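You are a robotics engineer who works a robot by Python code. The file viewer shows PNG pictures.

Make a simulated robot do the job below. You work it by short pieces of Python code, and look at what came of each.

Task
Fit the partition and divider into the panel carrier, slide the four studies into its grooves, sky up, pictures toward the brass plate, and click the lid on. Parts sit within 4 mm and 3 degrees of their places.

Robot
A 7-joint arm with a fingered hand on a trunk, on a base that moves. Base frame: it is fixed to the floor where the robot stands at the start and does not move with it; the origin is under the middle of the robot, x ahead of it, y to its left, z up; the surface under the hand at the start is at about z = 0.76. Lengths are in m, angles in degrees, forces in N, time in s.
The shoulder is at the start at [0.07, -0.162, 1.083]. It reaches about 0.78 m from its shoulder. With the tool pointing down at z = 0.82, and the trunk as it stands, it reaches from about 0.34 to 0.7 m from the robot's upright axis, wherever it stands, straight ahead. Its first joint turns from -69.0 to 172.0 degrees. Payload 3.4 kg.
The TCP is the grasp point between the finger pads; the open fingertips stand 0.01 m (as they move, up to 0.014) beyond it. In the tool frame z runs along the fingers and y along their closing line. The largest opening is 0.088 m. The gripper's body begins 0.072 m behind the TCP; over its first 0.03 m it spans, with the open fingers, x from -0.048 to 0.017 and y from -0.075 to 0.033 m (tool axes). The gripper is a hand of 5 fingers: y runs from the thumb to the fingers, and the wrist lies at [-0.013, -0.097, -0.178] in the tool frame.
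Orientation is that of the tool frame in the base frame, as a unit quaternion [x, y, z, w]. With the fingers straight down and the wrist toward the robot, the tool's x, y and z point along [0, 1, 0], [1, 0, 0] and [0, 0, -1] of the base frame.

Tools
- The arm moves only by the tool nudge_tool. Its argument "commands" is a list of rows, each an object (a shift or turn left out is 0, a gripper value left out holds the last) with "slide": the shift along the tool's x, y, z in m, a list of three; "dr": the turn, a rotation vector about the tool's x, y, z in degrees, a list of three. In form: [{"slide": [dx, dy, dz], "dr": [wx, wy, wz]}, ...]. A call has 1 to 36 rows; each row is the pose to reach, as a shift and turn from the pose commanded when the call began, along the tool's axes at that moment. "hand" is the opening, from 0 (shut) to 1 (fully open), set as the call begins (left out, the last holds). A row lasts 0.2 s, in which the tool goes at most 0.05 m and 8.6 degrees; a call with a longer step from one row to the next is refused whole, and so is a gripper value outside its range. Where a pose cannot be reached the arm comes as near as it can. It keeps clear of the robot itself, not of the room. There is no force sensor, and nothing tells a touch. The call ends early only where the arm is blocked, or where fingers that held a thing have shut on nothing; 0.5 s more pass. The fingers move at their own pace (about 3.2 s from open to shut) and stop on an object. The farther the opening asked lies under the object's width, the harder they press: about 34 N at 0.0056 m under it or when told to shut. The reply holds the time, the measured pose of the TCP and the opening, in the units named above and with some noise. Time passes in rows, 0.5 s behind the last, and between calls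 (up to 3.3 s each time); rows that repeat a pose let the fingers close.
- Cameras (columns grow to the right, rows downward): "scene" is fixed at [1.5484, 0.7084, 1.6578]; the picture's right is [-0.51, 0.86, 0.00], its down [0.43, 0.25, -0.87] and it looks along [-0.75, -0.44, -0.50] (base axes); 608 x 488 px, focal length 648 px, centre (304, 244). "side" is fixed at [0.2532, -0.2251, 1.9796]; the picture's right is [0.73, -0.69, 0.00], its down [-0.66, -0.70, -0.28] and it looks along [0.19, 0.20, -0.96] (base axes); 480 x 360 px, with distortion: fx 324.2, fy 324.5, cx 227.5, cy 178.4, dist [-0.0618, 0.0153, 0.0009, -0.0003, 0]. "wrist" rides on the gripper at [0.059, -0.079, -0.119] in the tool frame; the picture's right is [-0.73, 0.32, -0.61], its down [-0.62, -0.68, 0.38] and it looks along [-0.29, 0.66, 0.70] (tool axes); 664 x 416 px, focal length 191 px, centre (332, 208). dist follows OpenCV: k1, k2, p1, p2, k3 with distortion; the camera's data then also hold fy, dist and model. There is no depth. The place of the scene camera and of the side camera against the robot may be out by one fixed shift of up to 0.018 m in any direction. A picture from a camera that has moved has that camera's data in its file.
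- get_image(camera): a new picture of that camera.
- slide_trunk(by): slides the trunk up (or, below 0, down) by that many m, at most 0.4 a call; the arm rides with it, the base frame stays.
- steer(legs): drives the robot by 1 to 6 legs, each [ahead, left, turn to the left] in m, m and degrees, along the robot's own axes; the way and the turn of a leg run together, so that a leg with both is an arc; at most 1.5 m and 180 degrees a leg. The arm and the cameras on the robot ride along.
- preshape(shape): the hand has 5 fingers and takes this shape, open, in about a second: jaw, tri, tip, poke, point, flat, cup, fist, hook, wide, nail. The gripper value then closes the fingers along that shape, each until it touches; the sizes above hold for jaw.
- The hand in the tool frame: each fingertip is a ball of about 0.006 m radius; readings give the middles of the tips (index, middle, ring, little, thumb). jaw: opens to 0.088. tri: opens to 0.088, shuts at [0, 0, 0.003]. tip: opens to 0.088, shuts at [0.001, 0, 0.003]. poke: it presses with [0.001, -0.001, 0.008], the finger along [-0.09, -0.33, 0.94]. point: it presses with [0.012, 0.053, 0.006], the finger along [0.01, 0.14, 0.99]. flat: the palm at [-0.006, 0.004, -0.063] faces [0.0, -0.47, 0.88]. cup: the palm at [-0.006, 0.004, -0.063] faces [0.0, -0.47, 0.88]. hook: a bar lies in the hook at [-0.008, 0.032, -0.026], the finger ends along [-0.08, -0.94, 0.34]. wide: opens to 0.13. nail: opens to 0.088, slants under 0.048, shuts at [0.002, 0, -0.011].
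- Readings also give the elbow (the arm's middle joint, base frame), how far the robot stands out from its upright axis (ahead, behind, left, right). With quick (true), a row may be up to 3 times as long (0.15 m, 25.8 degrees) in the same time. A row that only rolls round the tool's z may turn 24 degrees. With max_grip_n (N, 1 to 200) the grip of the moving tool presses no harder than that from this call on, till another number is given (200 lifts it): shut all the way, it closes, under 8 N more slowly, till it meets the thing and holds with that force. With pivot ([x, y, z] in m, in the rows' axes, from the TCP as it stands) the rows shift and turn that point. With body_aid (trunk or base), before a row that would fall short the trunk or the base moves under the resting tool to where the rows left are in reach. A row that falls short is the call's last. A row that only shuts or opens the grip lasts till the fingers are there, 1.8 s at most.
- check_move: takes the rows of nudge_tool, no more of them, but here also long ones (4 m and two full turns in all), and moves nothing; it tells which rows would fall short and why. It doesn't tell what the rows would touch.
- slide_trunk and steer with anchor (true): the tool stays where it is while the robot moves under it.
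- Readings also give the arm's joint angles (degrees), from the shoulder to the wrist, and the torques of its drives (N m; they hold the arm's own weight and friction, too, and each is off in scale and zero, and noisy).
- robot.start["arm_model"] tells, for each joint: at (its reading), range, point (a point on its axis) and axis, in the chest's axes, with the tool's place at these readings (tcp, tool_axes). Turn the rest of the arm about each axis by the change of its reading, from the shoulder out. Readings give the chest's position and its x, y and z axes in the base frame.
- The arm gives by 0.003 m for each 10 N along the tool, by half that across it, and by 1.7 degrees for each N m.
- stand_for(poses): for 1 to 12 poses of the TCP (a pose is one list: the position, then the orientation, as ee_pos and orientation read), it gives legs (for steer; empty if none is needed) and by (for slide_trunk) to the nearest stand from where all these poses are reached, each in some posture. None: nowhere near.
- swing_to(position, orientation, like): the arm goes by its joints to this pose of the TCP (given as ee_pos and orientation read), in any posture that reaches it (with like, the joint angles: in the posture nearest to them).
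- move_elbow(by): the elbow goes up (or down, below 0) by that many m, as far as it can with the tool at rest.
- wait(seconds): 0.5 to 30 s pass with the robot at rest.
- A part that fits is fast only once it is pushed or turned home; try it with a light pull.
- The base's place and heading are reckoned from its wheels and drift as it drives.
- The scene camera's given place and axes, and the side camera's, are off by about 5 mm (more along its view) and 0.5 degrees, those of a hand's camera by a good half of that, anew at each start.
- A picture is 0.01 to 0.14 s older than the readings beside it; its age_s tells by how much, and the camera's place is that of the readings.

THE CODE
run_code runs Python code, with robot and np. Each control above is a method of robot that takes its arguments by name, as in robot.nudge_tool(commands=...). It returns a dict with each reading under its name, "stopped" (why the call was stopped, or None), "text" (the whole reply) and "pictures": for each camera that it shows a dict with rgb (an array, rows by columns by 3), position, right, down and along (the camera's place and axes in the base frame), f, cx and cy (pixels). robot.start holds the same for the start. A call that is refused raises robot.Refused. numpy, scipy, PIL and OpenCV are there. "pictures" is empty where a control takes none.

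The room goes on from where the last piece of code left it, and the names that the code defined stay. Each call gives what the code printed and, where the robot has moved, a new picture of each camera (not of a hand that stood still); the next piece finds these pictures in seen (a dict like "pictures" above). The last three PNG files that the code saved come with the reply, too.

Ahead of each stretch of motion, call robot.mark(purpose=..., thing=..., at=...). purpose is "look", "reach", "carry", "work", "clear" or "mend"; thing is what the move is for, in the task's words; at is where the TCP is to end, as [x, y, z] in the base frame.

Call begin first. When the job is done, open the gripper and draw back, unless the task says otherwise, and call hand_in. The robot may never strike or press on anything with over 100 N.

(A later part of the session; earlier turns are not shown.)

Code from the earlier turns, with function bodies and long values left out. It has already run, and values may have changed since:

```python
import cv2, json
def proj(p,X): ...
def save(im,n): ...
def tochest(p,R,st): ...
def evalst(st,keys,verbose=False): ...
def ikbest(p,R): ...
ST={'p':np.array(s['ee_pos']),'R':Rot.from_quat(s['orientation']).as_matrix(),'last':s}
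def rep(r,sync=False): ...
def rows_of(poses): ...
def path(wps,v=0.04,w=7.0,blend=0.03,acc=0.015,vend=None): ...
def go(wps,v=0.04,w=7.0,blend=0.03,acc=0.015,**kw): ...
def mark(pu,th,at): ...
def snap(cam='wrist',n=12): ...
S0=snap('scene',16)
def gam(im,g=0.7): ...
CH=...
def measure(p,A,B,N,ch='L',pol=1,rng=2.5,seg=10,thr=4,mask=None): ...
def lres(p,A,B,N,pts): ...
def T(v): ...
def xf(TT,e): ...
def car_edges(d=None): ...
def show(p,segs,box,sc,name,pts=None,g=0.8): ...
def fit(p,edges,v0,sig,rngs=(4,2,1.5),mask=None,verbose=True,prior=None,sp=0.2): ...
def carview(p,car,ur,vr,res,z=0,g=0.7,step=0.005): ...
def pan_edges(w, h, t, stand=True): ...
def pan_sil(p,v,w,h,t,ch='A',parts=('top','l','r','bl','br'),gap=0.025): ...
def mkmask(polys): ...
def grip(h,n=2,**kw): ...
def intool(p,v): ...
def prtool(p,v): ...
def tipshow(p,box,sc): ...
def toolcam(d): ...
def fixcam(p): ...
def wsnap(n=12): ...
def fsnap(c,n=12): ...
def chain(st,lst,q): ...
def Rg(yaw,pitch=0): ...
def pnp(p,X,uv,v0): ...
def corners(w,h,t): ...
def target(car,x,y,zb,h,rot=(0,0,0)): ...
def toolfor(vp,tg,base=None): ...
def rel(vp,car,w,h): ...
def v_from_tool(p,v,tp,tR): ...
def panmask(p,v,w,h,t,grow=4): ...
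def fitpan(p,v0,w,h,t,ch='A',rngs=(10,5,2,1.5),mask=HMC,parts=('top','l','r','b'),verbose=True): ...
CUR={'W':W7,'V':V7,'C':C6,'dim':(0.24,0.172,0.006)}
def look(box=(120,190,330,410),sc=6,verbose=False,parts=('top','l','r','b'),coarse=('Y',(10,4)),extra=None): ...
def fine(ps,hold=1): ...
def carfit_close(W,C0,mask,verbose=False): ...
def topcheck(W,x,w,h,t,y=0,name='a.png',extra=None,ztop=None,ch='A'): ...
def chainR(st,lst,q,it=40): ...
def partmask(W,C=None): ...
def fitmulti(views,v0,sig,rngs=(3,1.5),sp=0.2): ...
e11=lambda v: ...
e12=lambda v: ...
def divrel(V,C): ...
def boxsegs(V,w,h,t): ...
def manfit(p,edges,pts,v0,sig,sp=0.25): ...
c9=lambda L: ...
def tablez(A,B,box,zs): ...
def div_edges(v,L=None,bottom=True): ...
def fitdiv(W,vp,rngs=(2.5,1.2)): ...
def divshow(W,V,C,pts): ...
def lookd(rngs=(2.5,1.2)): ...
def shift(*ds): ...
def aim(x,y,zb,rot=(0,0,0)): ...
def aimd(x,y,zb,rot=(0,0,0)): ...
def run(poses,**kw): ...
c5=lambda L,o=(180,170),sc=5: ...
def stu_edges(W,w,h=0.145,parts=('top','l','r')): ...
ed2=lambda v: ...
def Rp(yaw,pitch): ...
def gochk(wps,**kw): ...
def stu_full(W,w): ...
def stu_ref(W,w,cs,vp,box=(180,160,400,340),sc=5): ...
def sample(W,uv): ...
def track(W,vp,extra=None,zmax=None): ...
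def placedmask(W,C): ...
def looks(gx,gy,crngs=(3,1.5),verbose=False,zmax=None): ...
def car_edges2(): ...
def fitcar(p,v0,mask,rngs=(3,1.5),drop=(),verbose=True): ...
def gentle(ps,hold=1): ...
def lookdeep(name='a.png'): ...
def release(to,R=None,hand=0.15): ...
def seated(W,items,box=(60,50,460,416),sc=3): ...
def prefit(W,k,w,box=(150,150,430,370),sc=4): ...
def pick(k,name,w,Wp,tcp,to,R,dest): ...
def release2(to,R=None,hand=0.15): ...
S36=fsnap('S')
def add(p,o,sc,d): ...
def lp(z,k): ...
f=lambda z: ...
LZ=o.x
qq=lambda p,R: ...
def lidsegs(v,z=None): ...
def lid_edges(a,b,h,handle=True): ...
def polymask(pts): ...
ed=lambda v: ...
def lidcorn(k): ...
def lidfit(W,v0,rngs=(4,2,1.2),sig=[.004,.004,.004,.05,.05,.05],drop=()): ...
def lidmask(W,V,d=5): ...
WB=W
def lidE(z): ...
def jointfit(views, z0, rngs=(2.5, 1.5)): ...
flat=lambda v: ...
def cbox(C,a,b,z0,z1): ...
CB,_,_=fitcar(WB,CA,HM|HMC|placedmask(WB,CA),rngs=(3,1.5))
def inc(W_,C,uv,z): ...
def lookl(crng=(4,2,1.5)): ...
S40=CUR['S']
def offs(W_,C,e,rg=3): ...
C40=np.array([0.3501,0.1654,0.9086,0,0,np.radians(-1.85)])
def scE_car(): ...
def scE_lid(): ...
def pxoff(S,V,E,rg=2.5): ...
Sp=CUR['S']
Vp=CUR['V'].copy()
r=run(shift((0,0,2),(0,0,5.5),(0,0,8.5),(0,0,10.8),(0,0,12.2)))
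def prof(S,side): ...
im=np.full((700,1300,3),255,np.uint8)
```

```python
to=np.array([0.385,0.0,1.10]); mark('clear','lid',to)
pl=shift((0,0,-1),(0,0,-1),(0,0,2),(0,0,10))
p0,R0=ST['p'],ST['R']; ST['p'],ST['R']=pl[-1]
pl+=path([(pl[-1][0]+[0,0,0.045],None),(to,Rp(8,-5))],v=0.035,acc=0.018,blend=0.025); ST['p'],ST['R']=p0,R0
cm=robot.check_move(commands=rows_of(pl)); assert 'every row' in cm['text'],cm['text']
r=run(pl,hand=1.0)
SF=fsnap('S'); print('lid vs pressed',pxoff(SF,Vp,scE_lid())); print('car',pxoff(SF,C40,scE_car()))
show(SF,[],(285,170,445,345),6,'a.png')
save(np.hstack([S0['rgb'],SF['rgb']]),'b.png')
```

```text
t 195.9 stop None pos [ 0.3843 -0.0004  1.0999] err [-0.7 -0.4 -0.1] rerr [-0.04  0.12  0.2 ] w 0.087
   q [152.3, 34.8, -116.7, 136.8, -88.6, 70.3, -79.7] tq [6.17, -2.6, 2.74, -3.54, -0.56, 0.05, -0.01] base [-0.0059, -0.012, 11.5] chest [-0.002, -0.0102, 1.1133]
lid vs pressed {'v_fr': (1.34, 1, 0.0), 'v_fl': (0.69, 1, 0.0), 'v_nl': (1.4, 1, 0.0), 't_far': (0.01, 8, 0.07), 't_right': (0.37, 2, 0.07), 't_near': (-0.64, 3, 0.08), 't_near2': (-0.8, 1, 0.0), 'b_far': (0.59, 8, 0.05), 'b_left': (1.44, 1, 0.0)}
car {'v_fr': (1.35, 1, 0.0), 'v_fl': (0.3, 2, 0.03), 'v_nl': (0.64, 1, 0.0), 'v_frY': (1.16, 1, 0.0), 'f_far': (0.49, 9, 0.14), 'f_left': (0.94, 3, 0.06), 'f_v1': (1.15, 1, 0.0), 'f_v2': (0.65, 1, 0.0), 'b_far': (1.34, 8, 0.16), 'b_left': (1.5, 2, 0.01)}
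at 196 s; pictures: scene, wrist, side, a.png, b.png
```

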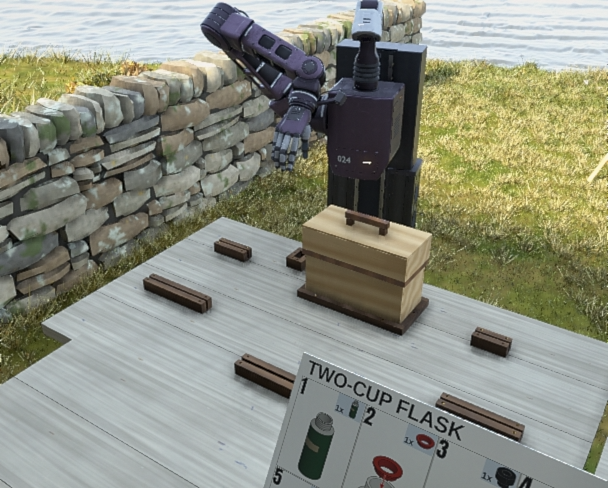

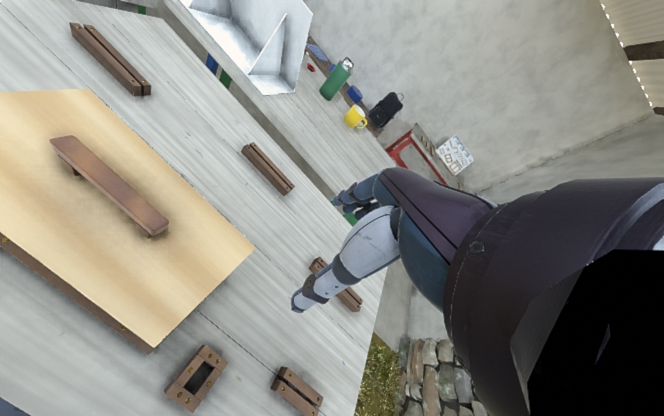

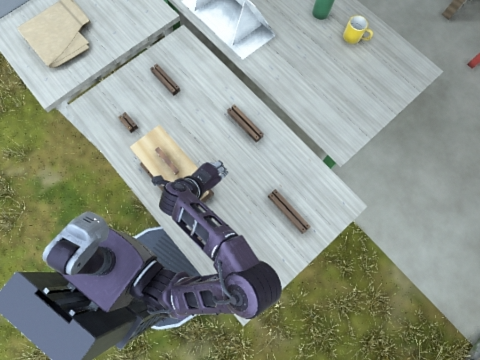

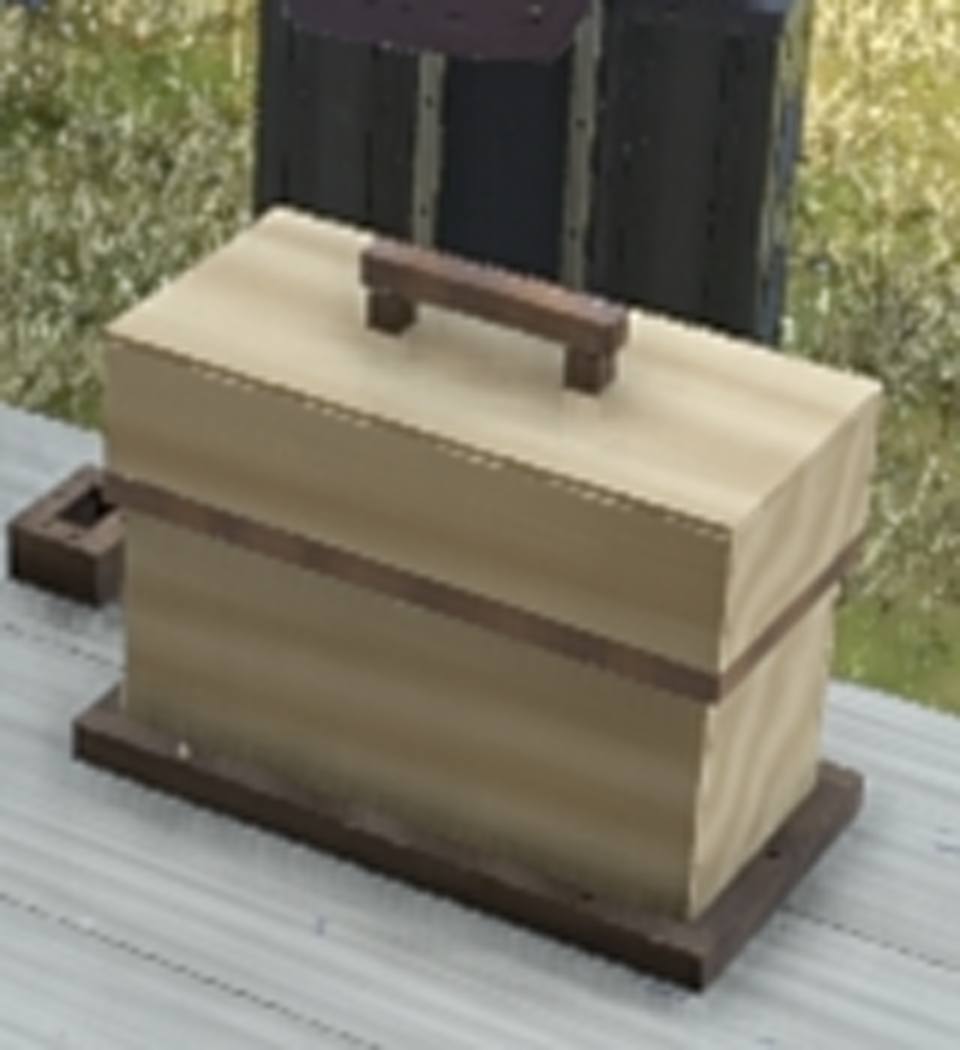

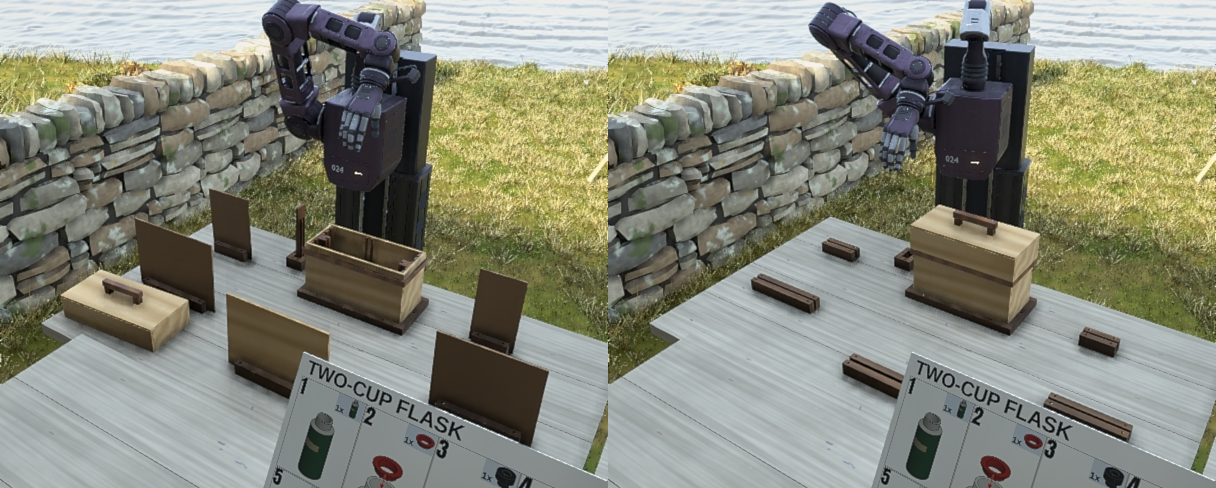

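Request:
hand_in()

```text
Handed in.
```

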